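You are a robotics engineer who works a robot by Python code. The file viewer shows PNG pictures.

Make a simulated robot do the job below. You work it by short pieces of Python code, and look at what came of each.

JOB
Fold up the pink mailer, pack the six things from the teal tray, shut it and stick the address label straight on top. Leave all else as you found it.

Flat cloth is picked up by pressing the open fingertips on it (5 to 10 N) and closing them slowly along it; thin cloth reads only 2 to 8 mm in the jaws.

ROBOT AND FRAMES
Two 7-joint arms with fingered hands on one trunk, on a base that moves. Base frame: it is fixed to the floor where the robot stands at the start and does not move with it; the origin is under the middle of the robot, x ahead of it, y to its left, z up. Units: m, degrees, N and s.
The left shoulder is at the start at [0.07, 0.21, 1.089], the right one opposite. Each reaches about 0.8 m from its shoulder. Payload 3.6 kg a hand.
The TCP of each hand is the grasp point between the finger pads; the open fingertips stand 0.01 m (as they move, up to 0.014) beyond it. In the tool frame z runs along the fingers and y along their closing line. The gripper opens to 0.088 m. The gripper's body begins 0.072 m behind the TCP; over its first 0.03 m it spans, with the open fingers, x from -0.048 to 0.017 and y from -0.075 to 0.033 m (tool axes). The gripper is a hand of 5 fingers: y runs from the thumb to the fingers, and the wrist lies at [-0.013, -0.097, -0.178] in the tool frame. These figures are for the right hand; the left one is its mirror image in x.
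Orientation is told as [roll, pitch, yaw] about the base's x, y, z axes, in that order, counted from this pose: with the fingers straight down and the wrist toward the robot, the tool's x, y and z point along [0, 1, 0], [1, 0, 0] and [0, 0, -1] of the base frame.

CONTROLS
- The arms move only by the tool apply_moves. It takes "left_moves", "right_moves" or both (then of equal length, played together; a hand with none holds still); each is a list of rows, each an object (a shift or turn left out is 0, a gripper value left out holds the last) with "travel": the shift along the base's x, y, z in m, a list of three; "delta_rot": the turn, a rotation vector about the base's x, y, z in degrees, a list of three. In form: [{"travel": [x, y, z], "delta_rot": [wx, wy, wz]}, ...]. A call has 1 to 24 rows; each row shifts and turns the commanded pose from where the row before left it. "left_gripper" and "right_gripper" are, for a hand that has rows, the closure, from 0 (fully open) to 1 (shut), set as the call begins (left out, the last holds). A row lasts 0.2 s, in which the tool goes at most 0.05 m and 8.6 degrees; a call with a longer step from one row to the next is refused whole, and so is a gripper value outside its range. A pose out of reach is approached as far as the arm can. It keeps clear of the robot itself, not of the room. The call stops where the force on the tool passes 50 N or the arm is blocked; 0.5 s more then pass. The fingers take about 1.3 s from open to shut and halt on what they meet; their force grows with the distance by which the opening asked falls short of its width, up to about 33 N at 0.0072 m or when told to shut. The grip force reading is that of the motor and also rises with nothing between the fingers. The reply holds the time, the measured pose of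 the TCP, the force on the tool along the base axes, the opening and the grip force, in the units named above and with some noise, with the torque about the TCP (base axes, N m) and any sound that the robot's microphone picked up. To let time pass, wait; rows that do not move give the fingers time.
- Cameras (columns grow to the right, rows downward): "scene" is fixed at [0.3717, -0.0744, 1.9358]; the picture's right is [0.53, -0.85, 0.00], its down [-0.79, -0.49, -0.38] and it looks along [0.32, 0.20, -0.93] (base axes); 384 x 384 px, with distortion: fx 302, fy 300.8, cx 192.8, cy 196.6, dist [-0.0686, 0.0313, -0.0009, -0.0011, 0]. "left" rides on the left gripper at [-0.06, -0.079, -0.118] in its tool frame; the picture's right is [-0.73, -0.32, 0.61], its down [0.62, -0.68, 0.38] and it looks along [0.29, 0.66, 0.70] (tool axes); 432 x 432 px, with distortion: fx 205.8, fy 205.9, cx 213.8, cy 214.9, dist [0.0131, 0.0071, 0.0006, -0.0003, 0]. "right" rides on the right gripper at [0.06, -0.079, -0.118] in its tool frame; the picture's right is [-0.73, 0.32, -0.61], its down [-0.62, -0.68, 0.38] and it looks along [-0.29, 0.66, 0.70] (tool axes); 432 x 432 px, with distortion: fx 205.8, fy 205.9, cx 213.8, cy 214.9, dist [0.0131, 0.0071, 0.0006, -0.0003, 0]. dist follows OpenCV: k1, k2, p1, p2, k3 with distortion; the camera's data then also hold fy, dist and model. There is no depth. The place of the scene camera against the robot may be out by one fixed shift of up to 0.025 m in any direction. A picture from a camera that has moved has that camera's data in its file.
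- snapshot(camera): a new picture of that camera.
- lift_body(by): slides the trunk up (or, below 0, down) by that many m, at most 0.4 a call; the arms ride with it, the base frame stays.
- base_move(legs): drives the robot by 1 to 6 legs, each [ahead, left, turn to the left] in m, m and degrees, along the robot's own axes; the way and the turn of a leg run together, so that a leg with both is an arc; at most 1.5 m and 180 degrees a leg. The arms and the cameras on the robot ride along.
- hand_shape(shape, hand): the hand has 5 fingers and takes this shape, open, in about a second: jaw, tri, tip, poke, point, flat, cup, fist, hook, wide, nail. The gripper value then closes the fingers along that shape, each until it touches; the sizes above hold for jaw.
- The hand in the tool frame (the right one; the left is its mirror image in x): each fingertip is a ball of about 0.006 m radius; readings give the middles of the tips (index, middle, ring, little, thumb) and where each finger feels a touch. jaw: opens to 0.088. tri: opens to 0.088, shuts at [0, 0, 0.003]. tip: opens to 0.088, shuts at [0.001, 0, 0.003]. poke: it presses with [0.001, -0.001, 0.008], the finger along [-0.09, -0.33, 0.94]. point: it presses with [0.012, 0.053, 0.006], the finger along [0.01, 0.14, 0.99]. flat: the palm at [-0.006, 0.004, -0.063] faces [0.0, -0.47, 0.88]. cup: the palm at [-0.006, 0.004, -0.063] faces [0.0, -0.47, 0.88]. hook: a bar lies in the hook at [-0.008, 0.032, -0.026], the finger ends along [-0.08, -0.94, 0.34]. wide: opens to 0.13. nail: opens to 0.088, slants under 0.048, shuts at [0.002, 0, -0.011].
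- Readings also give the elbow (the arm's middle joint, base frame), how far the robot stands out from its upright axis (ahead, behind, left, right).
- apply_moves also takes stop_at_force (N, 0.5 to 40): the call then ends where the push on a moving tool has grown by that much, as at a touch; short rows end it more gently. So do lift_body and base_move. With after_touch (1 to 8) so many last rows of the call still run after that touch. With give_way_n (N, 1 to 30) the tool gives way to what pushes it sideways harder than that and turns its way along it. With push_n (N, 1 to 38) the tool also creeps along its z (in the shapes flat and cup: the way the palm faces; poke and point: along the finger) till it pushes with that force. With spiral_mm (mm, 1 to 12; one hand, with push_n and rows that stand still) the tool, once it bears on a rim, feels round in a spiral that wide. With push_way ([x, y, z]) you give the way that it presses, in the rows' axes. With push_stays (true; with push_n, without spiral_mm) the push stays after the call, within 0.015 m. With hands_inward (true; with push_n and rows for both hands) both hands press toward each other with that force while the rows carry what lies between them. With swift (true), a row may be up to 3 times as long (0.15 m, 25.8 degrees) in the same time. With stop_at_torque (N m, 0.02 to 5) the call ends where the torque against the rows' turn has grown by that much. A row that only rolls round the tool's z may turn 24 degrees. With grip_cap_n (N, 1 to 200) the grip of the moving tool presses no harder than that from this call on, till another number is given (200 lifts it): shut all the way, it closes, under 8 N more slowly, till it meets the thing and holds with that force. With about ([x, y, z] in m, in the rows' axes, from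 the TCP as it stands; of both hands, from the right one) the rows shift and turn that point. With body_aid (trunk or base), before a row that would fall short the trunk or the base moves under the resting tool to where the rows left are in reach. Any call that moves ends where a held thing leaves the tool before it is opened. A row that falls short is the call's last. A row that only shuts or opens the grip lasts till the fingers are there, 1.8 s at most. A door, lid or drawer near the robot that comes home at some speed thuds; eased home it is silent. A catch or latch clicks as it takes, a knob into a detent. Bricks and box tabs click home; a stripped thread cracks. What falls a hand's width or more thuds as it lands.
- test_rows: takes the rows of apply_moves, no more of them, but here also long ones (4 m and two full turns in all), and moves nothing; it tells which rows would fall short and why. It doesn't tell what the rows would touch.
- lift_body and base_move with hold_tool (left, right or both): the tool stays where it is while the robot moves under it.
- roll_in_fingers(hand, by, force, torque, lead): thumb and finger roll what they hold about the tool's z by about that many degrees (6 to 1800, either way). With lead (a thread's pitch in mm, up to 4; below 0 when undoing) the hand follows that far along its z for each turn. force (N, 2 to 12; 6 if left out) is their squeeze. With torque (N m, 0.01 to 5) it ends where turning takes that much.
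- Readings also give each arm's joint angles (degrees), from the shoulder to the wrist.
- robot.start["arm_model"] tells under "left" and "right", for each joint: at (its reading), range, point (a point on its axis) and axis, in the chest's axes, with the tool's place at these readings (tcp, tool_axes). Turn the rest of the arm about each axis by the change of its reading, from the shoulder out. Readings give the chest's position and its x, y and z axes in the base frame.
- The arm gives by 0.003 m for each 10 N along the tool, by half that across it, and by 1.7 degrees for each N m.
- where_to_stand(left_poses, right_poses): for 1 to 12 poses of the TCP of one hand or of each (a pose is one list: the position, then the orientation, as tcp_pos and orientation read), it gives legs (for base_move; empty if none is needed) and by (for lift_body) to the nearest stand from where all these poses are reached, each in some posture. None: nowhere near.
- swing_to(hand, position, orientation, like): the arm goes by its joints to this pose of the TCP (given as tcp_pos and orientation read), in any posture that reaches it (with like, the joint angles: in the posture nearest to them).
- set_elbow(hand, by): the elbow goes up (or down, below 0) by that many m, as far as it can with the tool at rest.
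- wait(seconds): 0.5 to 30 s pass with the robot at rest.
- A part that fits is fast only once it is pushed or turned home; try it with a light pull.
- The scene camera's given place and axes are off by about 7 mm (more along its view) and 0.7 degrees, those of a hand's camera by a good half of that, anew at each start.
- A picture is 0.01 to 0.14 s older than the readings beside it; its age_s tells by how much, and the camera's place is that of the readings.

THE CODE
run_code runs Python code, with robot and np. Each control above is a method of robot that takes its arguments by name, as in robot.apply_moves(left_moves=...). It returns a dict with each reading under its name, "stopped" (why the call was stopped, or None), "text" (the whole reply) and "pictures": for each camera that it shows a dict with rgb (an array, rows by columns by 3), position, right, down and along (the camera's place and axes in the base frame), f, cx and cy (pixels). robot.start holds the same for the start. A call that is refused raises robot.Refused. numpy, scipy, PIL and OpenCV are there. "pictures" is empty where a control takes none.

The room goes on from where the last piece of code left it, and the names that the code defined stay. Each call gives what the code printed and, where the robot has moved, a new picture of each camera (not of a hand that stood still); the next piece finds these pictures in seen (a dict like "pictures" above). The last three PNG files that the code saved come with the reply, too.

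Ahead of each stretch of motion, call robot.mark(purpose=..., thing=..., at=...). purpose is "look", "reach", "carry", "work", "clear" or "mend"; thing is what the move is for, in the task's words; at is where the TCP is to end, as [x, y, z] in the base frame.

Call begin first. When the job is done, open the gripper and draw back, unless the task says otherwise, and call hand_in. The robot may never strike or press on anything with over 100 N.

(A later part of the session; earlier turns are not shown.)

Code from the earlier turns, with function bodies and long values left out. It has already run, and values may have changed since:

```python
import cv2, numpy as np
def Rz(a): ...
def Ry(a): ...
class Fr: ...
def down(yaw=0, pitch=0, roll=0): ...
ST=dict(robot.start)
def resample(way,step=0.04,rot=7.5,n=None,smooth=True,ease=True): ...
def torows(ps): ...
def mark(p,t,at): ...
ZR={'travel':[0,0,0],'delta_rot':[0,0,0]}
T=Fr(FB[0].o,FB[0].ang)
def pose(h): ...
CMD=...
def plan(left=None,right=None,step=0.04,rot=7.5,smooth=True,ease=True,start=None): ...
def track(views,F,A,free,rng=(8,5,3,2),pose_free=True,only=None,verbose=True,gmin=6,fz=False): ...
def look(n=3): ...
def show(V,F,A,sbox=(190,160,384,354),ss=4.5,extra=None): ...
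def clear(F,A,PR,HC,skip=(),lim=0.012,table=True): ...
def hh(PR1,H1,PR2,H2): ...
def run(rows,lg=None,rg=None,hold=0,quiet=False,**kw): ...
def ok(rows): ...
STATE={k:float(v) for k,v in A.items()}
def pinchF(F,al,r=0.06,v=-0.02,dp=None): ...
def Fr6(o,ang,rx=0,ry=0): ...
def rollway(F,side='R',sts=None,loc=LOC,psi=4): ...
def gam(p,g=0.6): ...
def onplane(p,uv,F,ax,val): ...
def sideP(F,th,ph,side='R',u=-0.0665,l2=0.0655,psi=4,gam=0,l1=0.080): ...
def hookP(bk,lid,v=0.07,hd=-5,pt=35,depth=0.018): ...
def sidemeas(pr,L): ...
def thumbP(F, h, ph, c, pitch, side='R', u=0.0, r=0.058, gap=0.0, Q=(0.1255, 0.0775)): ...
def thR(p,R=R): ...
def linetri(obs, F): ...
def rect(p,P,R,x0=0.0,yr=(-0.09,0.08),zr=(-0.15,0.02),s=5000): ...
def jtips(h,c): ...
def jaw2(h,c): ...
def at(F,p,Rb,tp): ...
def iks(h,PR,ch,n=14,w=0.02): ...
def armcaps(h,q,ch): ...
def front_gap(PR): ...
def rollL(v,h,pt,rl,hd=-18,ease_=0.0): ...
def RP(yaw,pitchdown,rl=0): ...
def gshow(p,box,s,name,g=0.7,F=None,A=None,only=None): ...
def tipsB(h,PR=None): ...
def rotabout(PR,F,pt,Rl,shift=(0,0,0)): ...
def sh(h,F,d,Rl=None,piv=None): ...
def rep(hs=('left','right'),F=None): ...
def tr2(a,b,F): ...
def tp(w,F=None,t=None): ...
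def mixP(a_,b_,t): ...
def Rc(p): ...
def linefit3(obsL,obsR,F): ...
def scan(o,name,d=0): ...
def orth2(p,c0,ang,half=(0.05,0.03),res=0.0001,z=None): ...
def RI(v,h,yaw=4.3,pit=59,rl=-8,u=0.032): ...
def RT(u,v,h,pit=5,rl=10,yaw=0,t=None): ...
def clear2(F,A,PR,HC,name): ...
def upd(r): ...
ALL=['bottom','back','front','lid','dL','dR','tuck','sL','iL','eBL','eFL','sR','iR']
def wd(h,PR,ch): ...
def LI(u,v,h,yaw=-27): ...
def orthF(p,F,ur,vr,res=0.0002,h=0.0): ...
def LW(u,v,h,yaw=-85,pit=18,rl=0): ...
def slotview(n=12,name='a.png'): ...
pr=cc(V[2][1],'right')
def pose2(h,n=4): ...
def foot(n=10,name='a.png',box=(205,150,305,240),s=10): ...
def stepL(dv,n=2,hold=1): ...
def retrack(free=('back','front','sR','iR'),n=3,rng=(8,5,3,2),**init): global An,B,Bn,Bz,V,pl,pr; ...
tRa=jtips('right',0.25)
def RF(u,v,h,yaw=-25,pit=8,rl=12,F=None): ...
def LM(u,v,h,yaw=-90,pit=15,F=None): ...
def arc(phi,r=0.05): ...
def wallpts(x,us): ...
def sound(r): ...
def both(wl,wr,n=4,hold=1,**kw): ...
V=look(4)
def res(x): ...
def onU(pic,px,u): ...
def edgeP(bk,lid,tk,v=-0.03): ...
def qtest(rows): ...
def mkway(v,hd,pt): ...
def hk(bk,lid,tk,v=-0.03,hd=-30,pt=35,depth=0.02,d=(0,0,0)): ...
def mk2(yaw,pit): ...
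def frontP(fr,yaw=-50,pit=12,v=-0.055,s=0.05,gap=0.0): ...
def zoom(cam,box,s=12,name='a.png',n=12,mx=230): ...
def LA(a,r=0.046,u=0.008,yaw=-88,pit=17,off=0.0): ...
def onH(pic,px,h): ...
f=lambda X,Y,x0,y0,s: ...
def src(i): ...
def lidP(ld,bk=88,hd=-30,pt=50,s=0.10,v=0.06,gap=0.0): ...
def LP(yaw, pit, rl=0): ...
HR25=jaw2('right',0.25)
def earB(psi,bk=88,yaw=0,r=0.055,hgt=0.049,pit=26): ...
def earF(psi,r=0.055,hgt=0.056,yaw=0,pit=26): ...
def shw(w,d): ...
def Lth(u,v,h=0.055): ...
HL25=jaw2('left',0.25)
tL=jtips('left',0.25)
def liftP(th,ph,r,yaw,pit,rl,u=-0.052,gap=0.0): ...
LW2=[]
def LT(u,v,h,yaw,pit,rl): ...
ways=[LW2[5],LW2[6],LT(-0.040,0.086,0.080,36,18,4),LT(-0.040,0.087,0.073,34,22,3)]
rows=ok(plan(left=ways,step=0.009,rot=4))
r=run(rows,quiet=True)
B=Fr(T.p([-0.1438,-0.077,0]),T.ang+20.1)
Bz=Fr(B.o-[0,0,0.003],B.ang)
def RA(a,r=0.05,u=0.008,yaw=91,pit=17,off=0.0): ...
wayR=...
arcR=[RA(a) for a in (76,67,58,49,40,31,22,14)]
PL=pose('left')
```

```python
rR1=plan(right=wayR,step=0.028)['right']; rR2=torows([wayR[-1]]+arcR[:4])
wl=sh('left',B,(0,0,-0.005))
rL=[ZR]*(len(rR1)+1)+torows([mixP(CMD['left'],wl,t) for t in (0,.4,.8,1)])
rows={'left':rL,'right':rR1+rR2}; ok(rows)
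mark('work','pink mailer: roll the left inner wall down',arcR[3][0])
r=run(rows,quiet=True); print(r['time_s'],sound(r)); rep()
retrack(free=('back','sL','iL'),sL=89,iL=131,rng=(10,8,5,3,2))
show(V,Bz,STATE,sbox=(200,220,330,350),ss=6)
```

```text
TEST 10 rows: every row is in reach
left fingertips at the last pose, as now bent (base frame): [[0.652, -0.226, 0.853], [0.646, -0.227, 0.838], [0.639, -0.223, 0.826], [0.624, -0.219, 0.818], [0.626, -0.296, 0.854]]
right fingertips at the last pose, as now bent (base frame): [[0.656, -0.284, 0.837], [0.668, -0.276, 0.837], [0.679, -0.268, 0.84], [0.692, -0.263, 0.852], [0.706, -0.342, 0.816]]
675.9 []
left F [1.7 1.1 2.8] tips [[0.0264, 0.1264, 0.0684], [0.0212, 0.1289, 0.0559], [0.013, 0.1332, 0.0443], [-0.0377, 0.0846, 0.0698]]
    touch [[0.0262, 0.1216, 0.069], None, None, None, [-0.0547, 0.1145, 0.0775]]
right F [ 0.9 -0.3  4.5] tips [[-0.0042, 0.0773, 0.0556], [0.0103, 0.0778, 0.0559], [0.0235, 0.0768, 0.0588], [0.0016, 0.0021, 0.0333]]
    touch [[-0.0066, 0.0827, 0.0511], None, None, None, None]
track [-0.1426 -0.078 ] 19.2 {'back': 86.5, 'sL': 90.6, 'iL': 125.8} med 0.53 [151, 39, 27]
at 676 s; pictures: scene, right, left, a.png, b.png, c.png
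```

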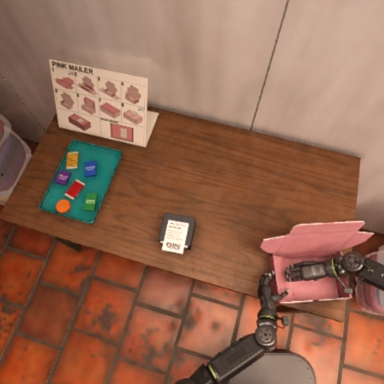

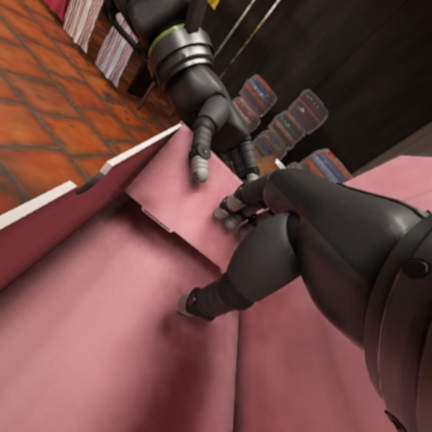

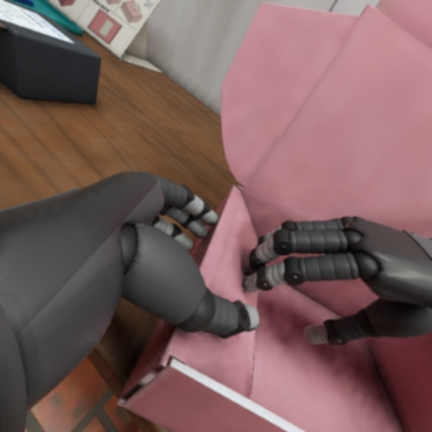

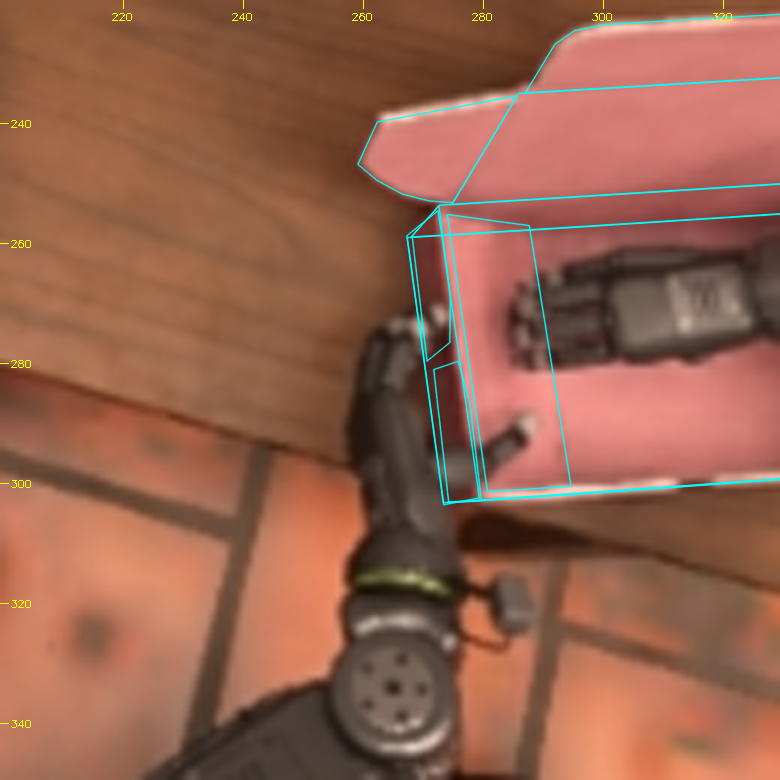

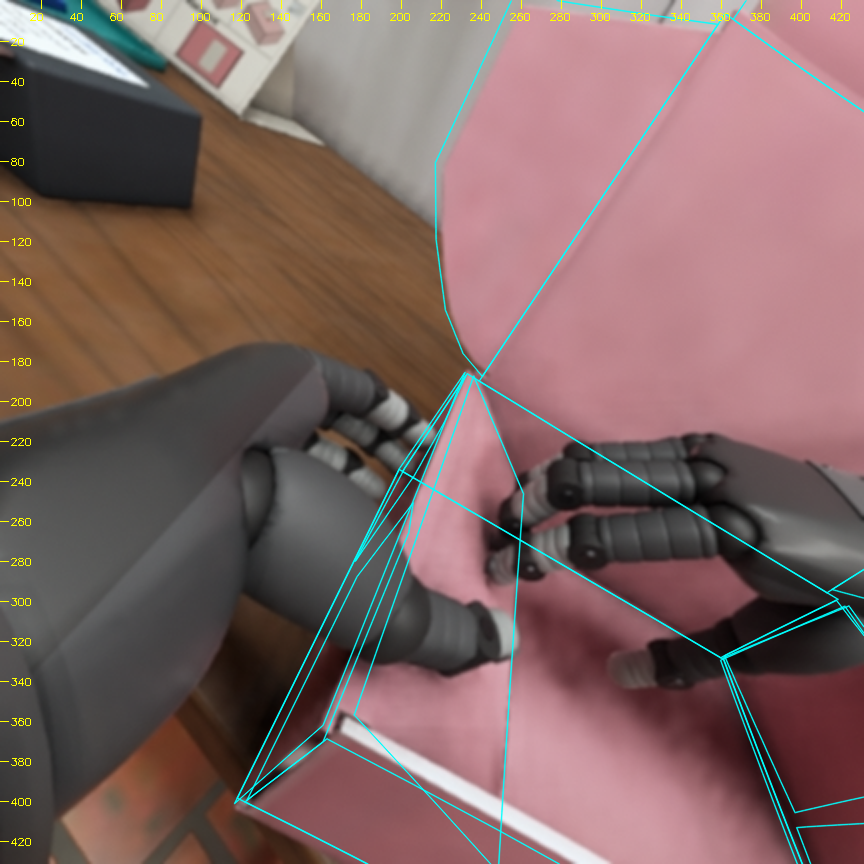

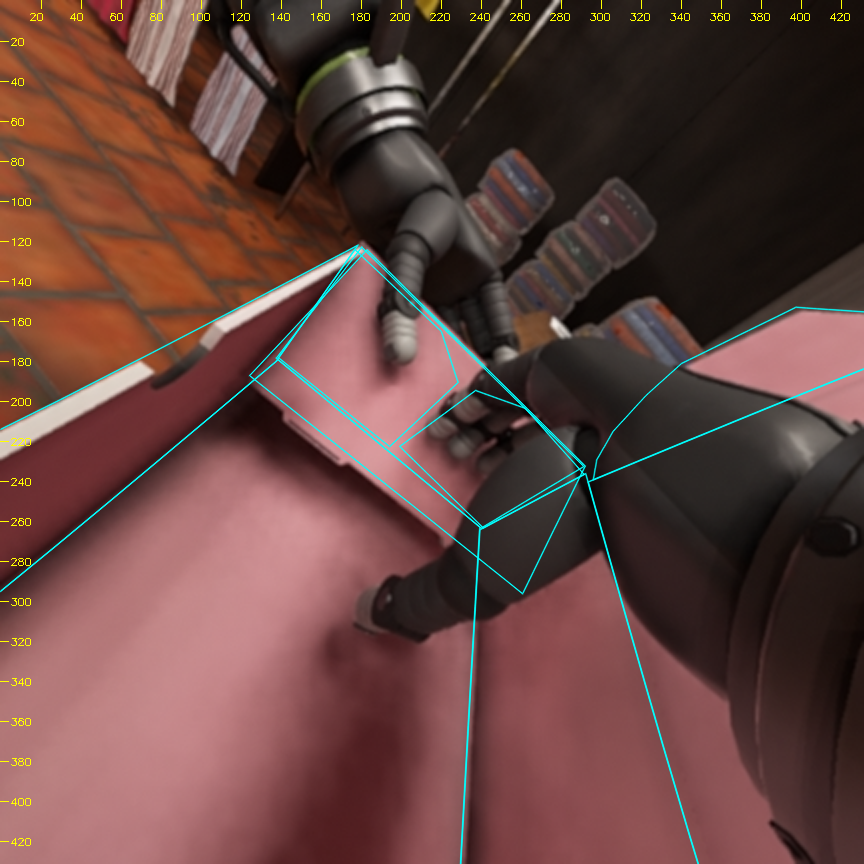

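```python
arcR=[RA(a,pit=p_) for a,p_ in ((41,17),(32,17),(23,18),(14,19))]
wl=sh('left',B,(0,0.0,-0.006))
rows={'left':torows([mixP(CMD['left'],wl,t) for t in (0,.4,.8,1,1)]),'right':torows([CMD['right']]+arcR)}; ok(rows)
mark('work','pink mailer: roll the left inner wall shut',arcR[-1][0])
r=run(rows,quiet=True); print(r['time_s'],sound(r)); rep()
retrack(free=('back','sL','iL'),sL=89,iL=163,rng=(10,8,5,3,2))
gshow(pr,(100,90,300,300),4,'a.png',g=0.7); p=zoom('left',(130,310,220,400),s=9,name='b.png')
```

```text
TEST 4 rows: every row is in reach
left fingertips at the last pose, as now bent (base frame): [[0.652, -0.226, 0.845], [0.646, -0.227, 0.832], [0.637, -0.228, 0.82], [0.624, -0.226, 0.813], [0.624, -0.298, 0.845]]
right fingertips at the last pose, as now bent (base frame): [[0.645, -0.265, 0.817], [0.657, -0.257, 0.818], [0.669, -0.25, 0.821], [0.681, -0.245, 0.832], [0.693, -0.322, 0.793]]
677.4 []
left F [-0.   4.4  7.7] tips [[0.0228, 0.1311, 0.0647], [0.0176, 0.1334, 0.0522], [0.0092, 0.1376, 0.0407], [-0.04, 0.0878, 0.067]]
    touch [[0.0233, 0.1277, 0.065], None, None, None, [-0.0599, 0.1195, 0.077]]
right F [-0.  -6.6  4.4] tips [[-0.0034, 0.098, 0.0351], [0.0111, 0.0978, 0.0358], [0.0243, 0.0982, 0.0391], [0.0031, 0.0245, 0.0105]]
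    touch [[0.0004, 0.1036, 0.031], [0.0119, 0.1077, 0.0481], None, None, None]
track [-0.1445 -0.0768] 19.0 {'back': 86.4, 'sL': 89.3, 'iL': 161.8} med 0.39 [169, 27, 24]
at 677 s; pictures: scene, right, left, a.png, b.png
```

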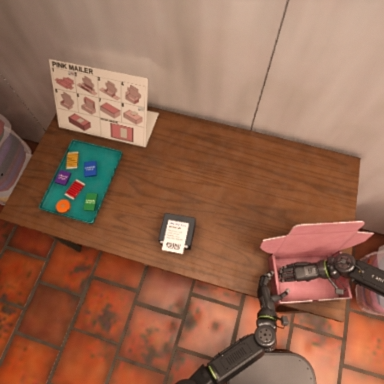

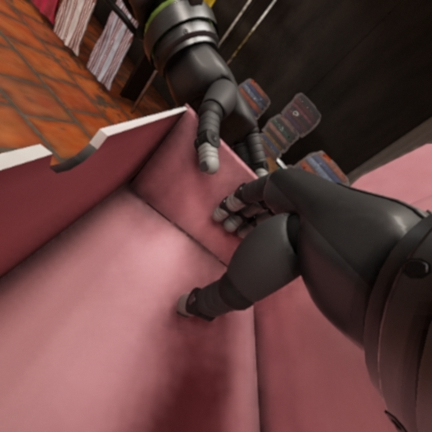

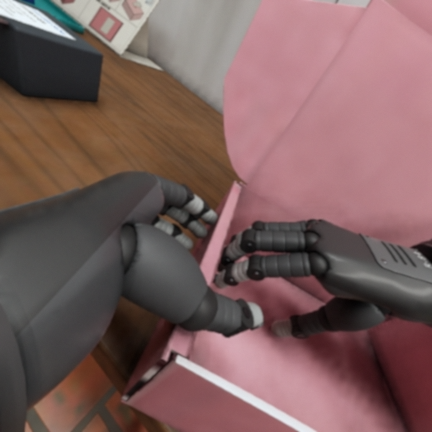

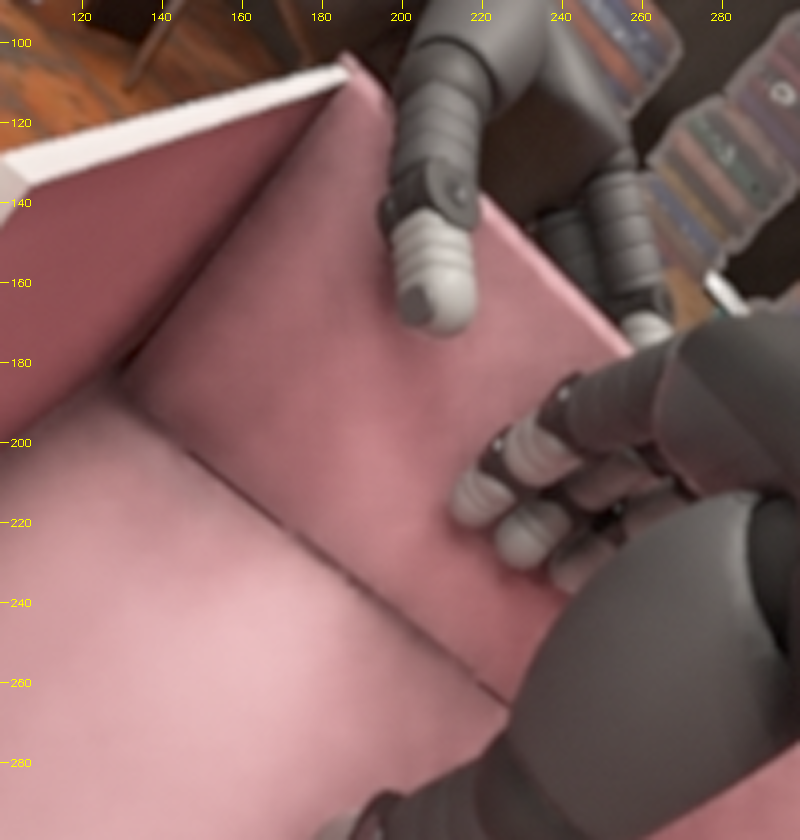

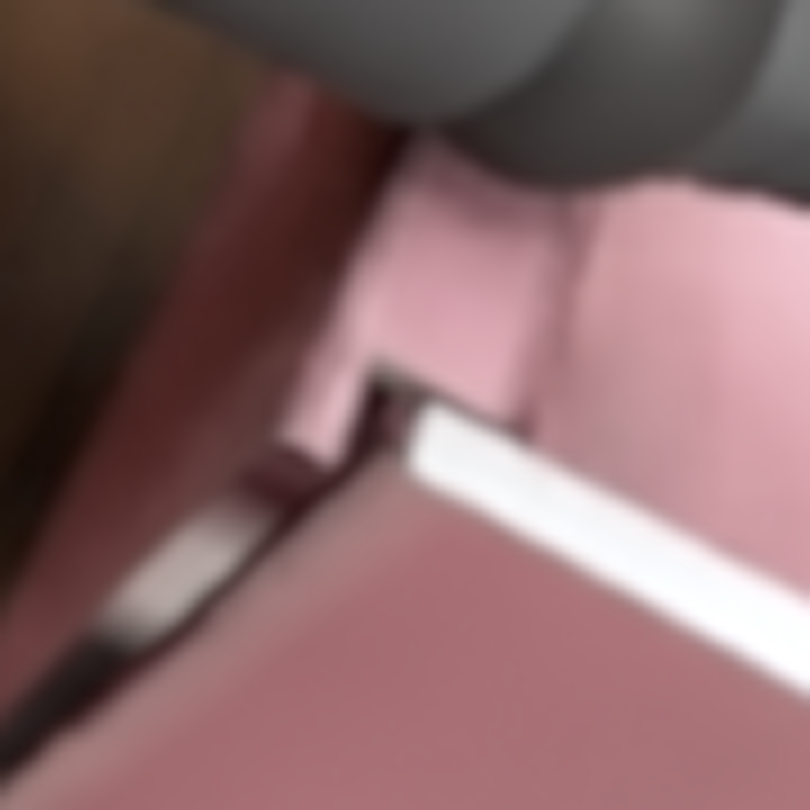

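```python
print(tp(CMD['right'],B,tRa)[[1,4]].round(4))
wr=at(B,(0.010,0.1175,0.0345),down(91,21,0),tRa[1])
wl=sh('left',B,(0,-0.002,0.004))
mark('work','pink mailer: press the left inner wall out against the ears',wr[0])
r=both(wl,wr,n=5)
retrack(free=('back','sL','iL'),iL=177,rng=(8,5,3,2))
q=zoom('right',(120,160,230,270),s=8,name='a.png',mx=200); p=zoom('left',(130,310,220,400),s=9,name='b.png')
```

```text
[[0.009  0.0999 0.0334]
 [0.0016 0.0252 0.0094]]
t 679.3 stopped: stopped in row 6 (left hand): the held thing left the tool; the commanded pose is now the measured one
  left [0.6294, -0.2538, 0.8473] [-67.1, 3.1, 72.7] F [-3.7, 8.4, 0.6] M [0.06, -0.04, 0.32] open 0.0701 grip 0.0 q [15.7, 42.0, -55.0, 117.0, 151.9, 50.4, -28.6]
  right [0.6685, -0.2823, 0.8099] [-0.3, -21.6, 125.4] F [4.1, -9.9, -0.4] M [0.13, 0.04, -0.02] open 0.0674 grip 0.0 q [80.7, 15.4, -121.4, 64.6, -1.4, 36.9, 72.6]
  | left_touch: [[-0.0061, 0.0413, 0.0047], [0.0073, 0.0399, 0.008], -, -, -]
  | right_touch: [[0.0012, 0.0447, 0.0083], [-0.013, 0.0469, 0.0055], [-0.0261, 0.0424, 0.0075], -, -]
  | left joints allow a turn about the tool's z of: [260.0, -10.0]
  | right joints allow a turn about the tool's z of: [200.0, -40.0]
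  | stopped in row 6 (left hand): the held thing left the tool; the commanded pose is now the measured one
  err left [0. 0. 0.] [0. 0. 0.]
  err right [0. 0. 0.] [0. 0. 0.]
t 679.3 ['stopped in row 6 (left hand): the held thing left the tool; the commanded pose is now the measured one'] open 0.0701 0.0674
left F [1.8 9.  0.6] tips [[0.0276, 0.1395, 0.0641], [0.0218, 0.1417, 0.0511], [0.0157, 0.1479, 0.0394], [-0.0397, 0.0915, 0.064]]
    touch [[0.0261, 0.137, 0.0648], [0.0232, 0.1374, 0.0513], None, None, None]
right F [ -2.4 -10.5  -0.4] tips [[-0.0012, 0.1115, 0.0384], [0.0146, 0.11, 0.0386], [0.0278, 0.1099, 0.0419], [0.0053, 0.0359, 0.0083]]
    touch [[0.0038, 0.1159, 0.0346], [0.0179, 0.117, 0.0381], [0.0311, 0.1136, 0.0347], None, None]
track [-0.151  -0.0718] 15.6 {'back': 86.7, 'sL': 89.4, 'iL': 166.8} med 0.55 [132, 31, 23]
at 679 s; pictures: scene, right, left, a.png, b.png
```

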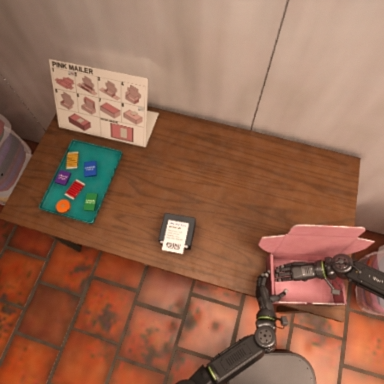

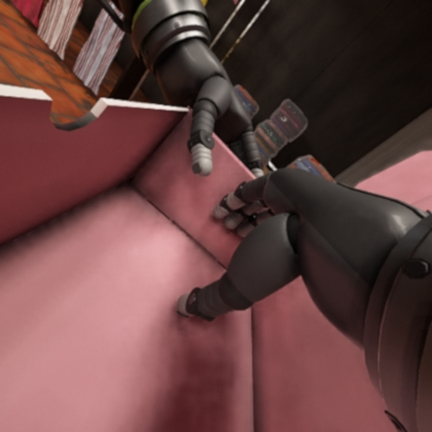

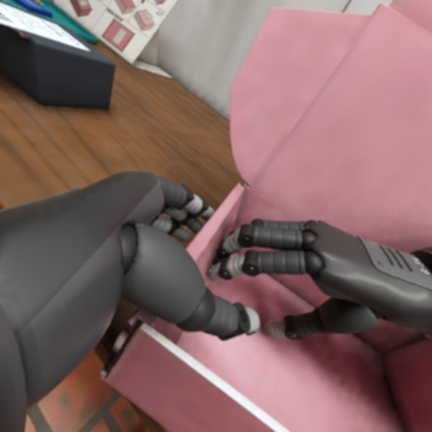

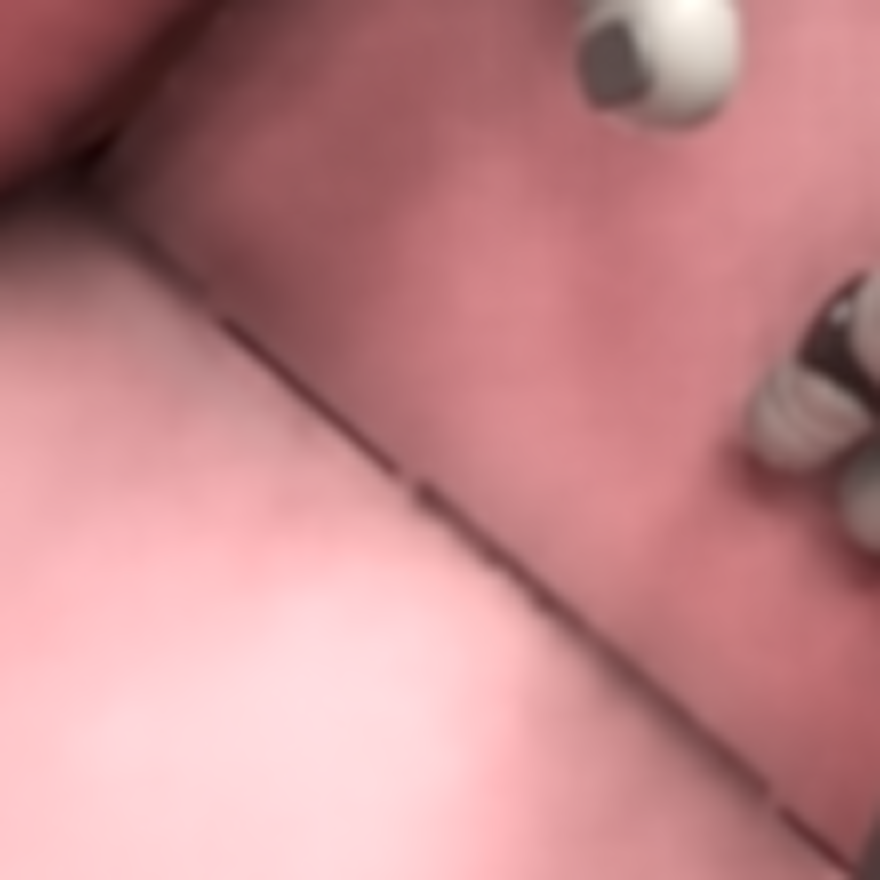

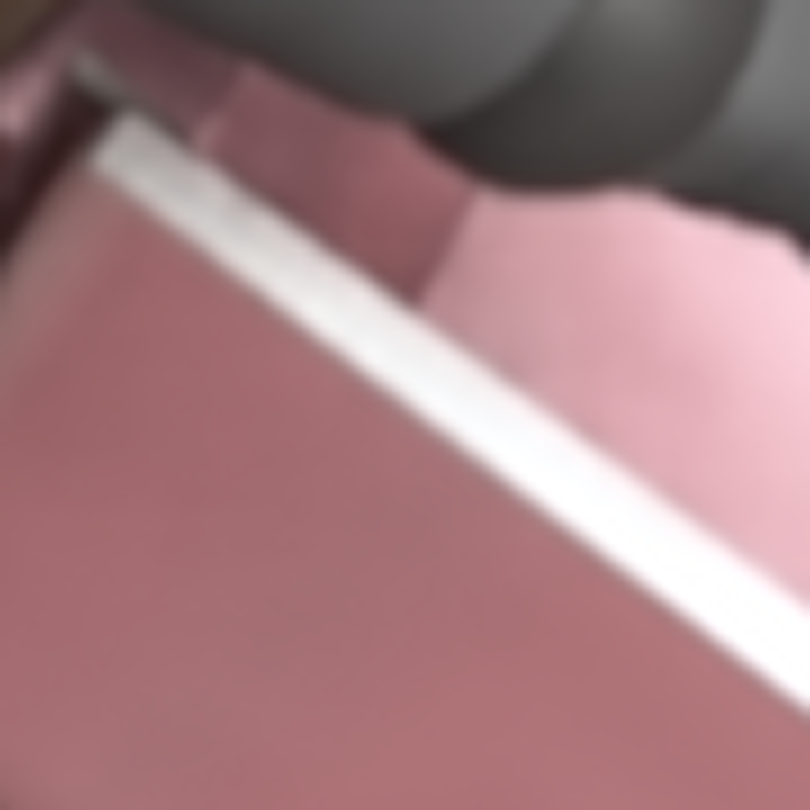

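```python
V=look(4)
F1,A1=track(V,Bz,STATE,['back','lid','sL','iL'],only=ALL,rng=(10,8,5,3,2))
F2,A2_=track6(V,F1,A1,['back','lid','sL','iL'],only=ALL,rng=(6,5,3,2))
show(V,F1,A1,sbox=(200,200,384,350),ss=5)
```

```text
track [-0.154  -0.0682] 13.8 {'back': 84.4, 'lid': -2.9, 'sL': 90.1, 'iL': 164.4} med 0.35 [170, 49, 35]
track6 [-0.1527 -0.0694 -0.0039] tilt -0.5 -0.3 13.7 {'back': 85.1, 'lid': -3.9, 'sL': 89.6, 'iL': 166.1} med 0.55 [174, 50, 32]
at 679 s; pictures: a.png, b.png, c.png
```

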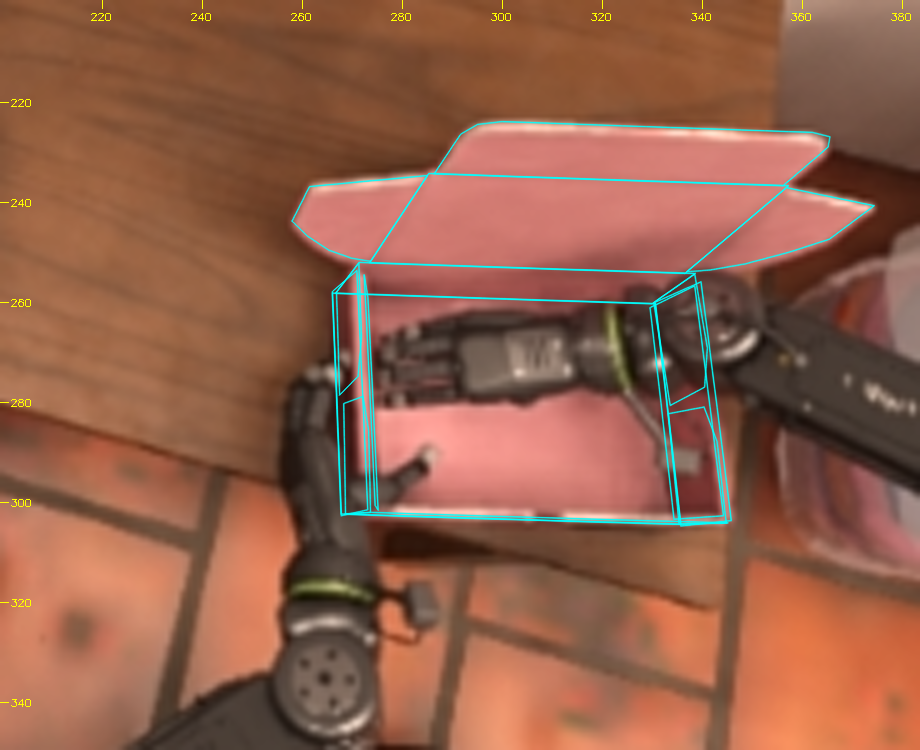

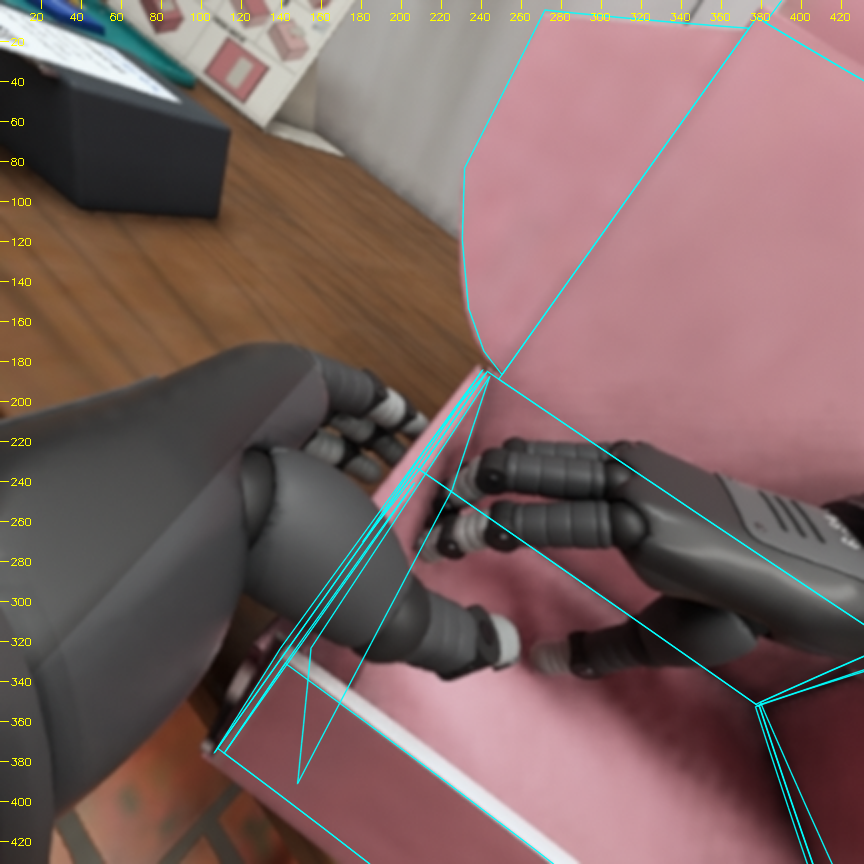

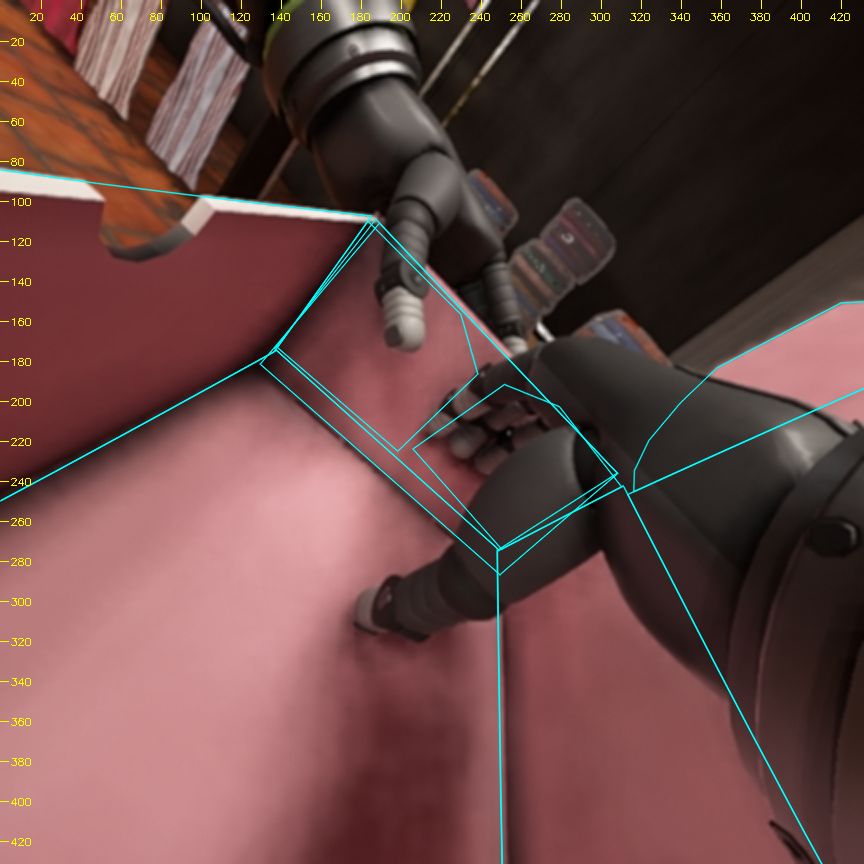

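```python
B=Fr([F1.o[0],F1.o[1],B.o[2]],F1.ang); Bz=F1; STATE.update(A1)
rep()
P,R=pose('left'); ci=B.inv(P+R@np.array(ST['left_touch'][0]))
wl=sh('left',B,(-0.002,-0.004,0.0),Ry(4)@Rz(-7),ci)
P,R=pose('right'); cm=B.inv(P+R@np.array(ST['right_touch'][1]))
wr=sh('right',B,(0,0.009,0.004),Rz(-3),cm)
print(tp(wl,B,tL).round(3).tolist(),clear2(Bz,{**STATE,'iL':175},wl,HL25,'iL'),tp(wr,B,tRa).round(3).tolist())
r=both(wl,wr,n=4)
retrack(free=('back','sL','iL'),iL=175,rng=(8,5,3,2))
q=zoom('right',(120,160,230,270),s=8,name='a.png',mx=200); p=zoom('left',(110,290,210,390),s=8,name='b.png')
```

```text
left F [1.  9.1 0.6] tips [[0.0218, 0.1308, 0.0641], [0.0158, 0.1325, 0.0511], [0.0092, 0.1382, 0.0394], [-0.0408, 0.0769, 0.064]]
    touch [[0.0206, 0.1282, 0.0648], [0.0176, 0.1284, 0.0513], None, None, None]
right F [ -1.4 -10.6  -0.4] tips [[-0.0042, 0.1003, 0.0384], [0.0115, 0.1003, 0.0386], [0.0248, 0.1014, 0.0419], [0.0092, 0.0256, 0.0083]]
    touch [[0.0002, 0.1052, 0.0346], [0.0143, 0.1076, 0.0381], [0.0277, 0.1054, 0.0347], None, None]
[[0.015, 0.125, 0.065], [0.011, 0.129, 0.052], [0.005, 0.135, 0.041], [-0.007, 0.149, 0.035], [-0.05, 0.081, 0.069]] {'f0': 0, 'f1': 5, 'tb': 8, 'tm': 6} [[-0.003, 0.107, 0.042], [0.011, 0.108, 0.042], [0.025, 0.108, 0.044], [0.038, 0.102, 0.058], [0.005, 0.034, 0.014]]
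t 680.9 [] open 0.0684 0.0633
left F [ 6.3 20.1  0.5] tips [[0.0186, 0.1324, 0.0638], [0.0133, 0.1349, 0.052], [0.0067, 0.1408, 0.041], [-0.0481, 0.0846, 0.0691]]
    touch [[0.0192, 0.1292, 0.0652], [0.0175, 0.1305, 0.0519], None, None, None]
right F [ -5.2 -21.2   1.6] tips [[-0.0042, 0.1033, 0.0398], [0.0083, 0.1025, 0.0384], [0.0219, 0.1048, 0.0437], [0.0038, 0.0329, 0.0109]]
    touch [[-0.002, 0.1087, 0.0355], [0.0078, 0.112, 0.0506], [0.0242, 0.1099, 0.0422], None, None]
track [-0.162  -0.0713] 12.1 {'back': 83.8, 'sL': 87.4, 'iL': 181.9} med 0.49 [58, 15, 23]
at 682 s; pictures: scene, right, left, a.png, b.png
```

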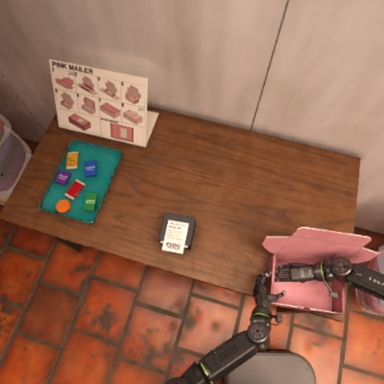

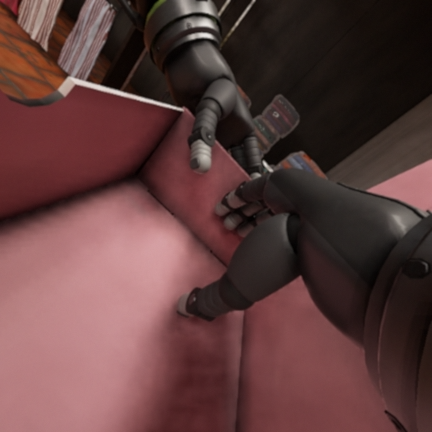

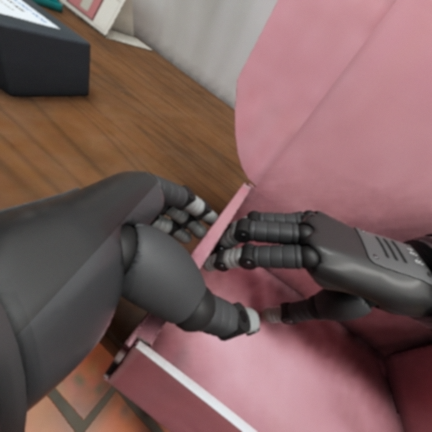

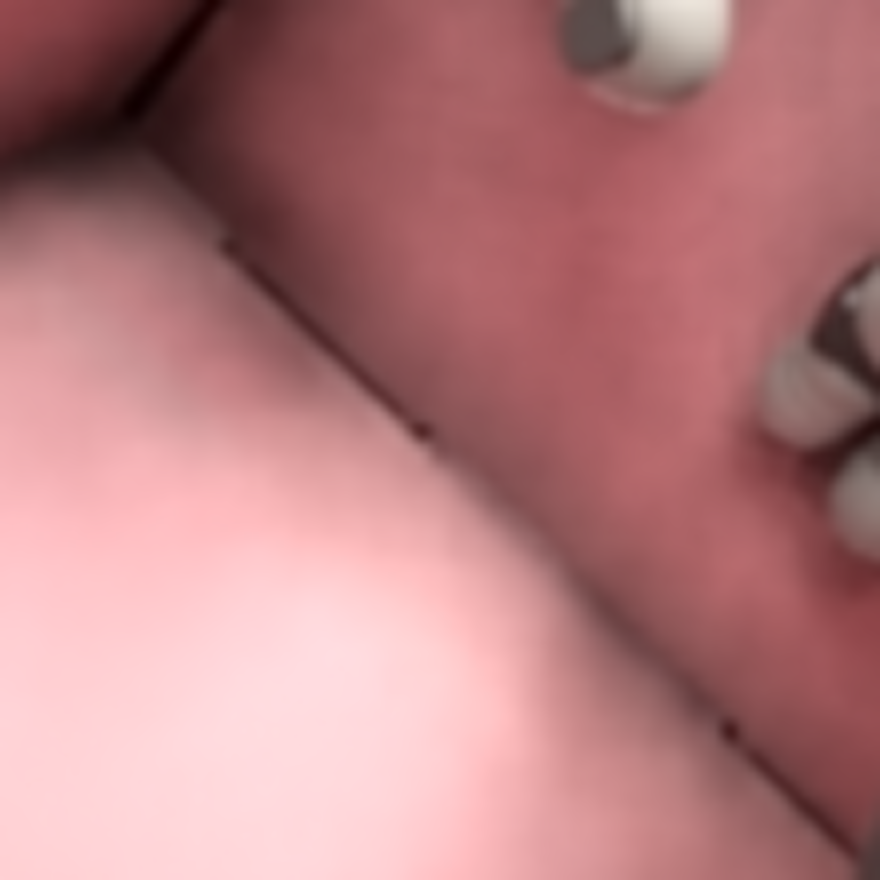

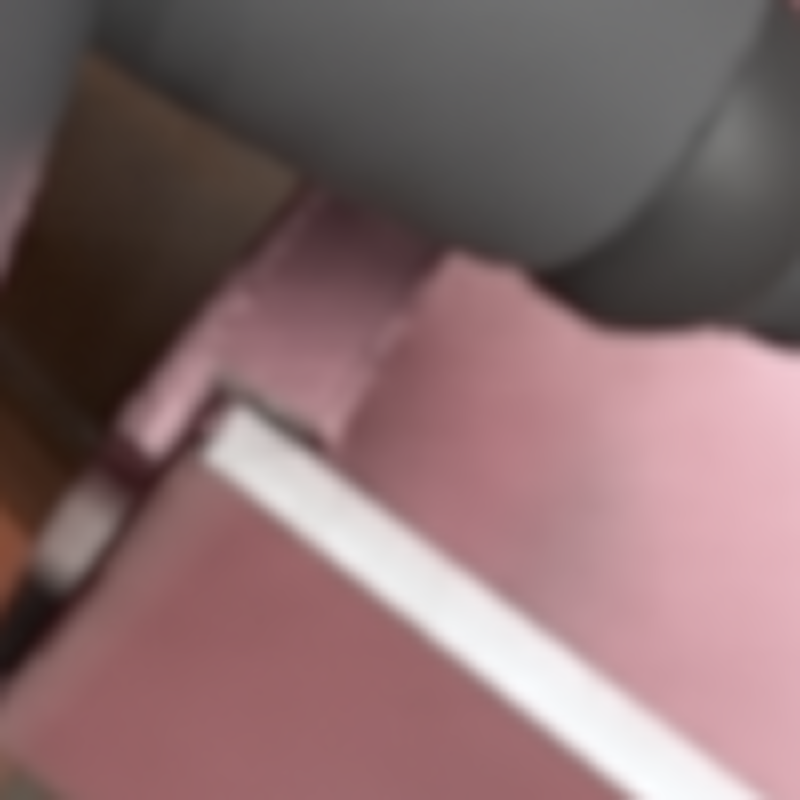

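```python
c_=B.p(np.array([0.015,0.12,0]))
best=None
for dy in (-4,-8):
    F0=Fr(c_+Rz(dy)@(B.o-c_)-[0,0,0.003],B.ang+dy)
    F1,A1=track(V,F0,{**STATE,'back':85,'sL':90,'iL':179},['back','lid','sL'],only=ALL,rng=(10,8,5,3,2))
B=Fr([F1.o[0],F1.o[1],B.o[2]],F1.ang); Bz=F1; STATE.update(A1)
rep(); print(clear2(Bz,STATE,pose('left'),HL25,'iL'),clear2(Bz,STATE,pose('left'),HL25,'sL'))
P,R=pose('left'); X=B.inv(P+HL25[0]@R.T); m=np.isin(HL25[2],['tm','tb']); print(np.c_[X[m],HL25[1][m]].round(4))
print([T.inv(B.p(x))[:2].round(3) for x in ((-0.081,0.129,0),(-0.07,0.12,0),(-0.081,-0.129,0))])
show(V,F1,A1,sbox=(200,200,384,350),ss=5)
```

```text
track [-0.1705 -0.0708] 7.0 {'back': 85.1, 'lid': -3.8, 'sL': 91.0} med 0.39 [170, 32, 43]
track [-0.1705 -0.0706] 6.9 {'back': 85.3, 'lid': -4.0, 'sL': 88.2} med 0.37 [154, 34, 40]
left F [ 3.9 20.7  0.5] tips [[0.0206, 0.1337, 0.0632], [0.0151, 0.1356, 0.0515], [0.0078, 0.1407, 0.0405], [-0.0401, 0.0785, 0.0686]]
    touch [[0.0216, 0.1307, 0.0647], [0.0198, 0.1317, 0.0514], None, None, None]
right F [ -2.6 -21.7   1.6] tips [[0.0002, 0.1024, 0.0398], [0.0127, 0.1032, 0.0384], [0.026, 0.107, 0.0437], [0.0165, 0.0335, 0.0109]]
    touch [[0.0017, 0.1081, 0.0355], [0.0111, 0.1125, 0.0505], [0.0276, 0.1123, 0.0422], None, None]
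{'f0': 3, 'f1': 7} {'f0': -3, 'f1': 1, 'f2': 7}
[[-0.0509  0.0955  0.0801  0.0078]
 [-0.0532  0.0991  0.0827  0.0078]
 [-0.0556  0.1028  0.0853  0.0079]
 [-0.0579  0.1065  0.0879  0.0079]
 [-0.0602  0.1102  0.0905  0.008 ]
 [-0.0626  0.1139  0.0931  0.008 ]
 [-0.0626  0.1139  0.0931  0.008 ]
 [-0.0634  0.117   0.0949  0.0089]
 [-0.0642  0.1201  0.0967  0.0098]
 [-0.065   0.1233  0.0985  0.0107]
 [-0.0658  0.1264  0.1004  0.0116]
 [-0.0666  0.1296  0.1022  0.0125]
 [-0.0666  0.1296  0.1022  0.0125]
 [-0.0675  0.1325  0.1038  0.0127]
 [-0.0683  0.1354  0.1053  0.0129]
 [-0.0692  0.1383  0.1069  0.0131]
 [-0.0701  0.1412  0.1085  0.0133]
 [-0.071   0.1441  0.1101  0.0135]]
[array([-0.266,  0.048]), array([-0.254,  0.04 ]), array([-0.235, -0.208])]
at 682 s; pictures: a.png, b.png, c.png
```

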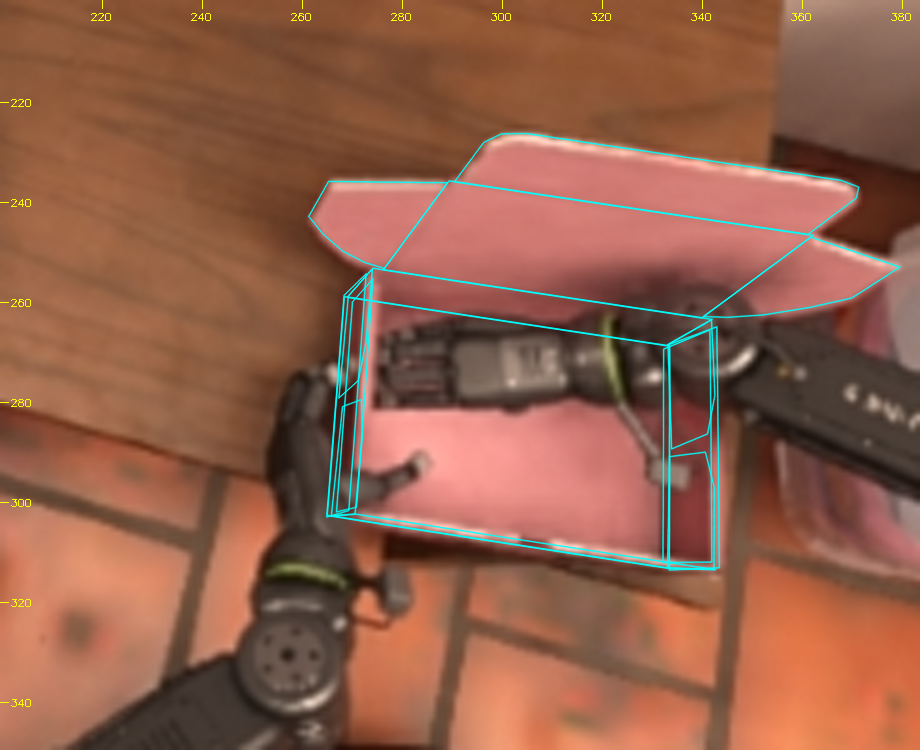

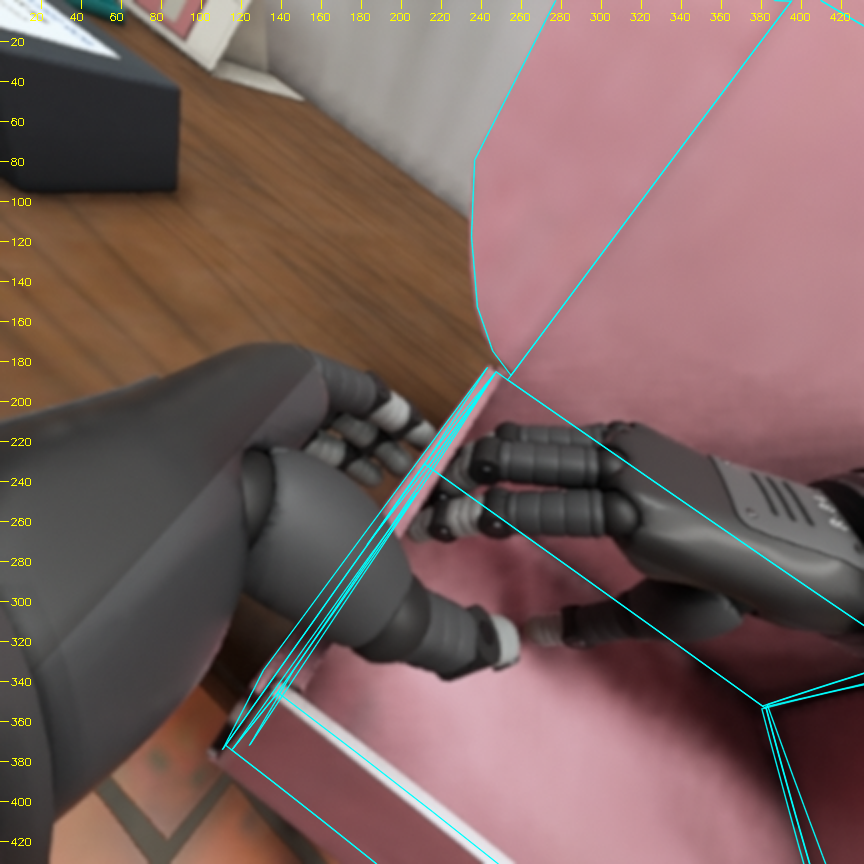

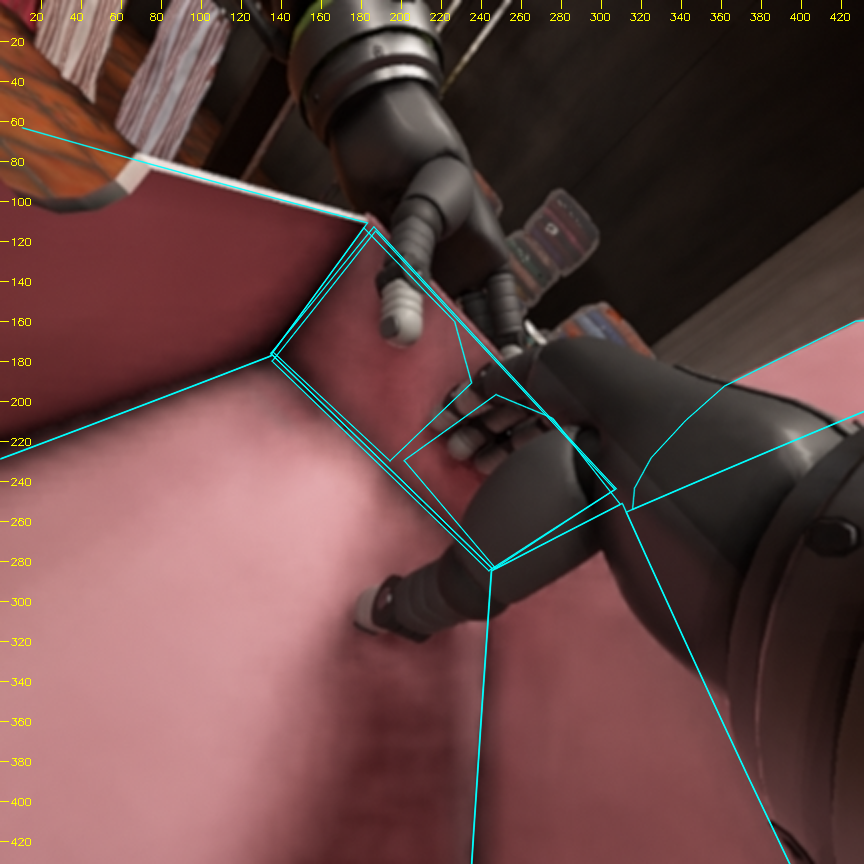

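```python
P,R=pose('left'); ci=B.inv(P+R@np.array(ST['left_touch'][0]))
wl=sh('left',B,(0,0.001,-0.005),Ry(-5),ci)
wr=sh('right',B,(0,-0.001,-0.006))
mark('work','pink mailer: press the left inner wall\'s top down',wl[0])
r=both(wl,wr,n=4,hold=2)
q=zoom('right',(120,160,230,270),s=8,name='a.png',mx=200); p=zoom('left',(110,290,210,390),s=8,name='b.png')
```

```text
t 684.0 ['heard: click, click'] open 0.0643 0.068
left F [ 6.4 16.1 12.1] tips [[0.0188, 0.1291, 0.064], [0.0135, 0.1344, 0.0508], [0.0094, 0.1406, 0.0379], [-0.0405, 0.0799, 0.0634]]
    touch [[0.0193, 0.1265, 0.0634], None, None, None, [-0.0684, 0.1193, 0.0784]]
right F [ -4.8 -19.5   5.6] tips [[-0.0005, 0.1034, 0.0376], [0.0131, 0.1068, 0.0402], [0.0281, 0.1071, 0.0417], [0.0182, 0.0329, 0.0084]]
    touch [None, [0.0148, 0.116, 0.0533], None, None, None]
at 684 s; pictures: scene, right, left, a.png, b.png
```

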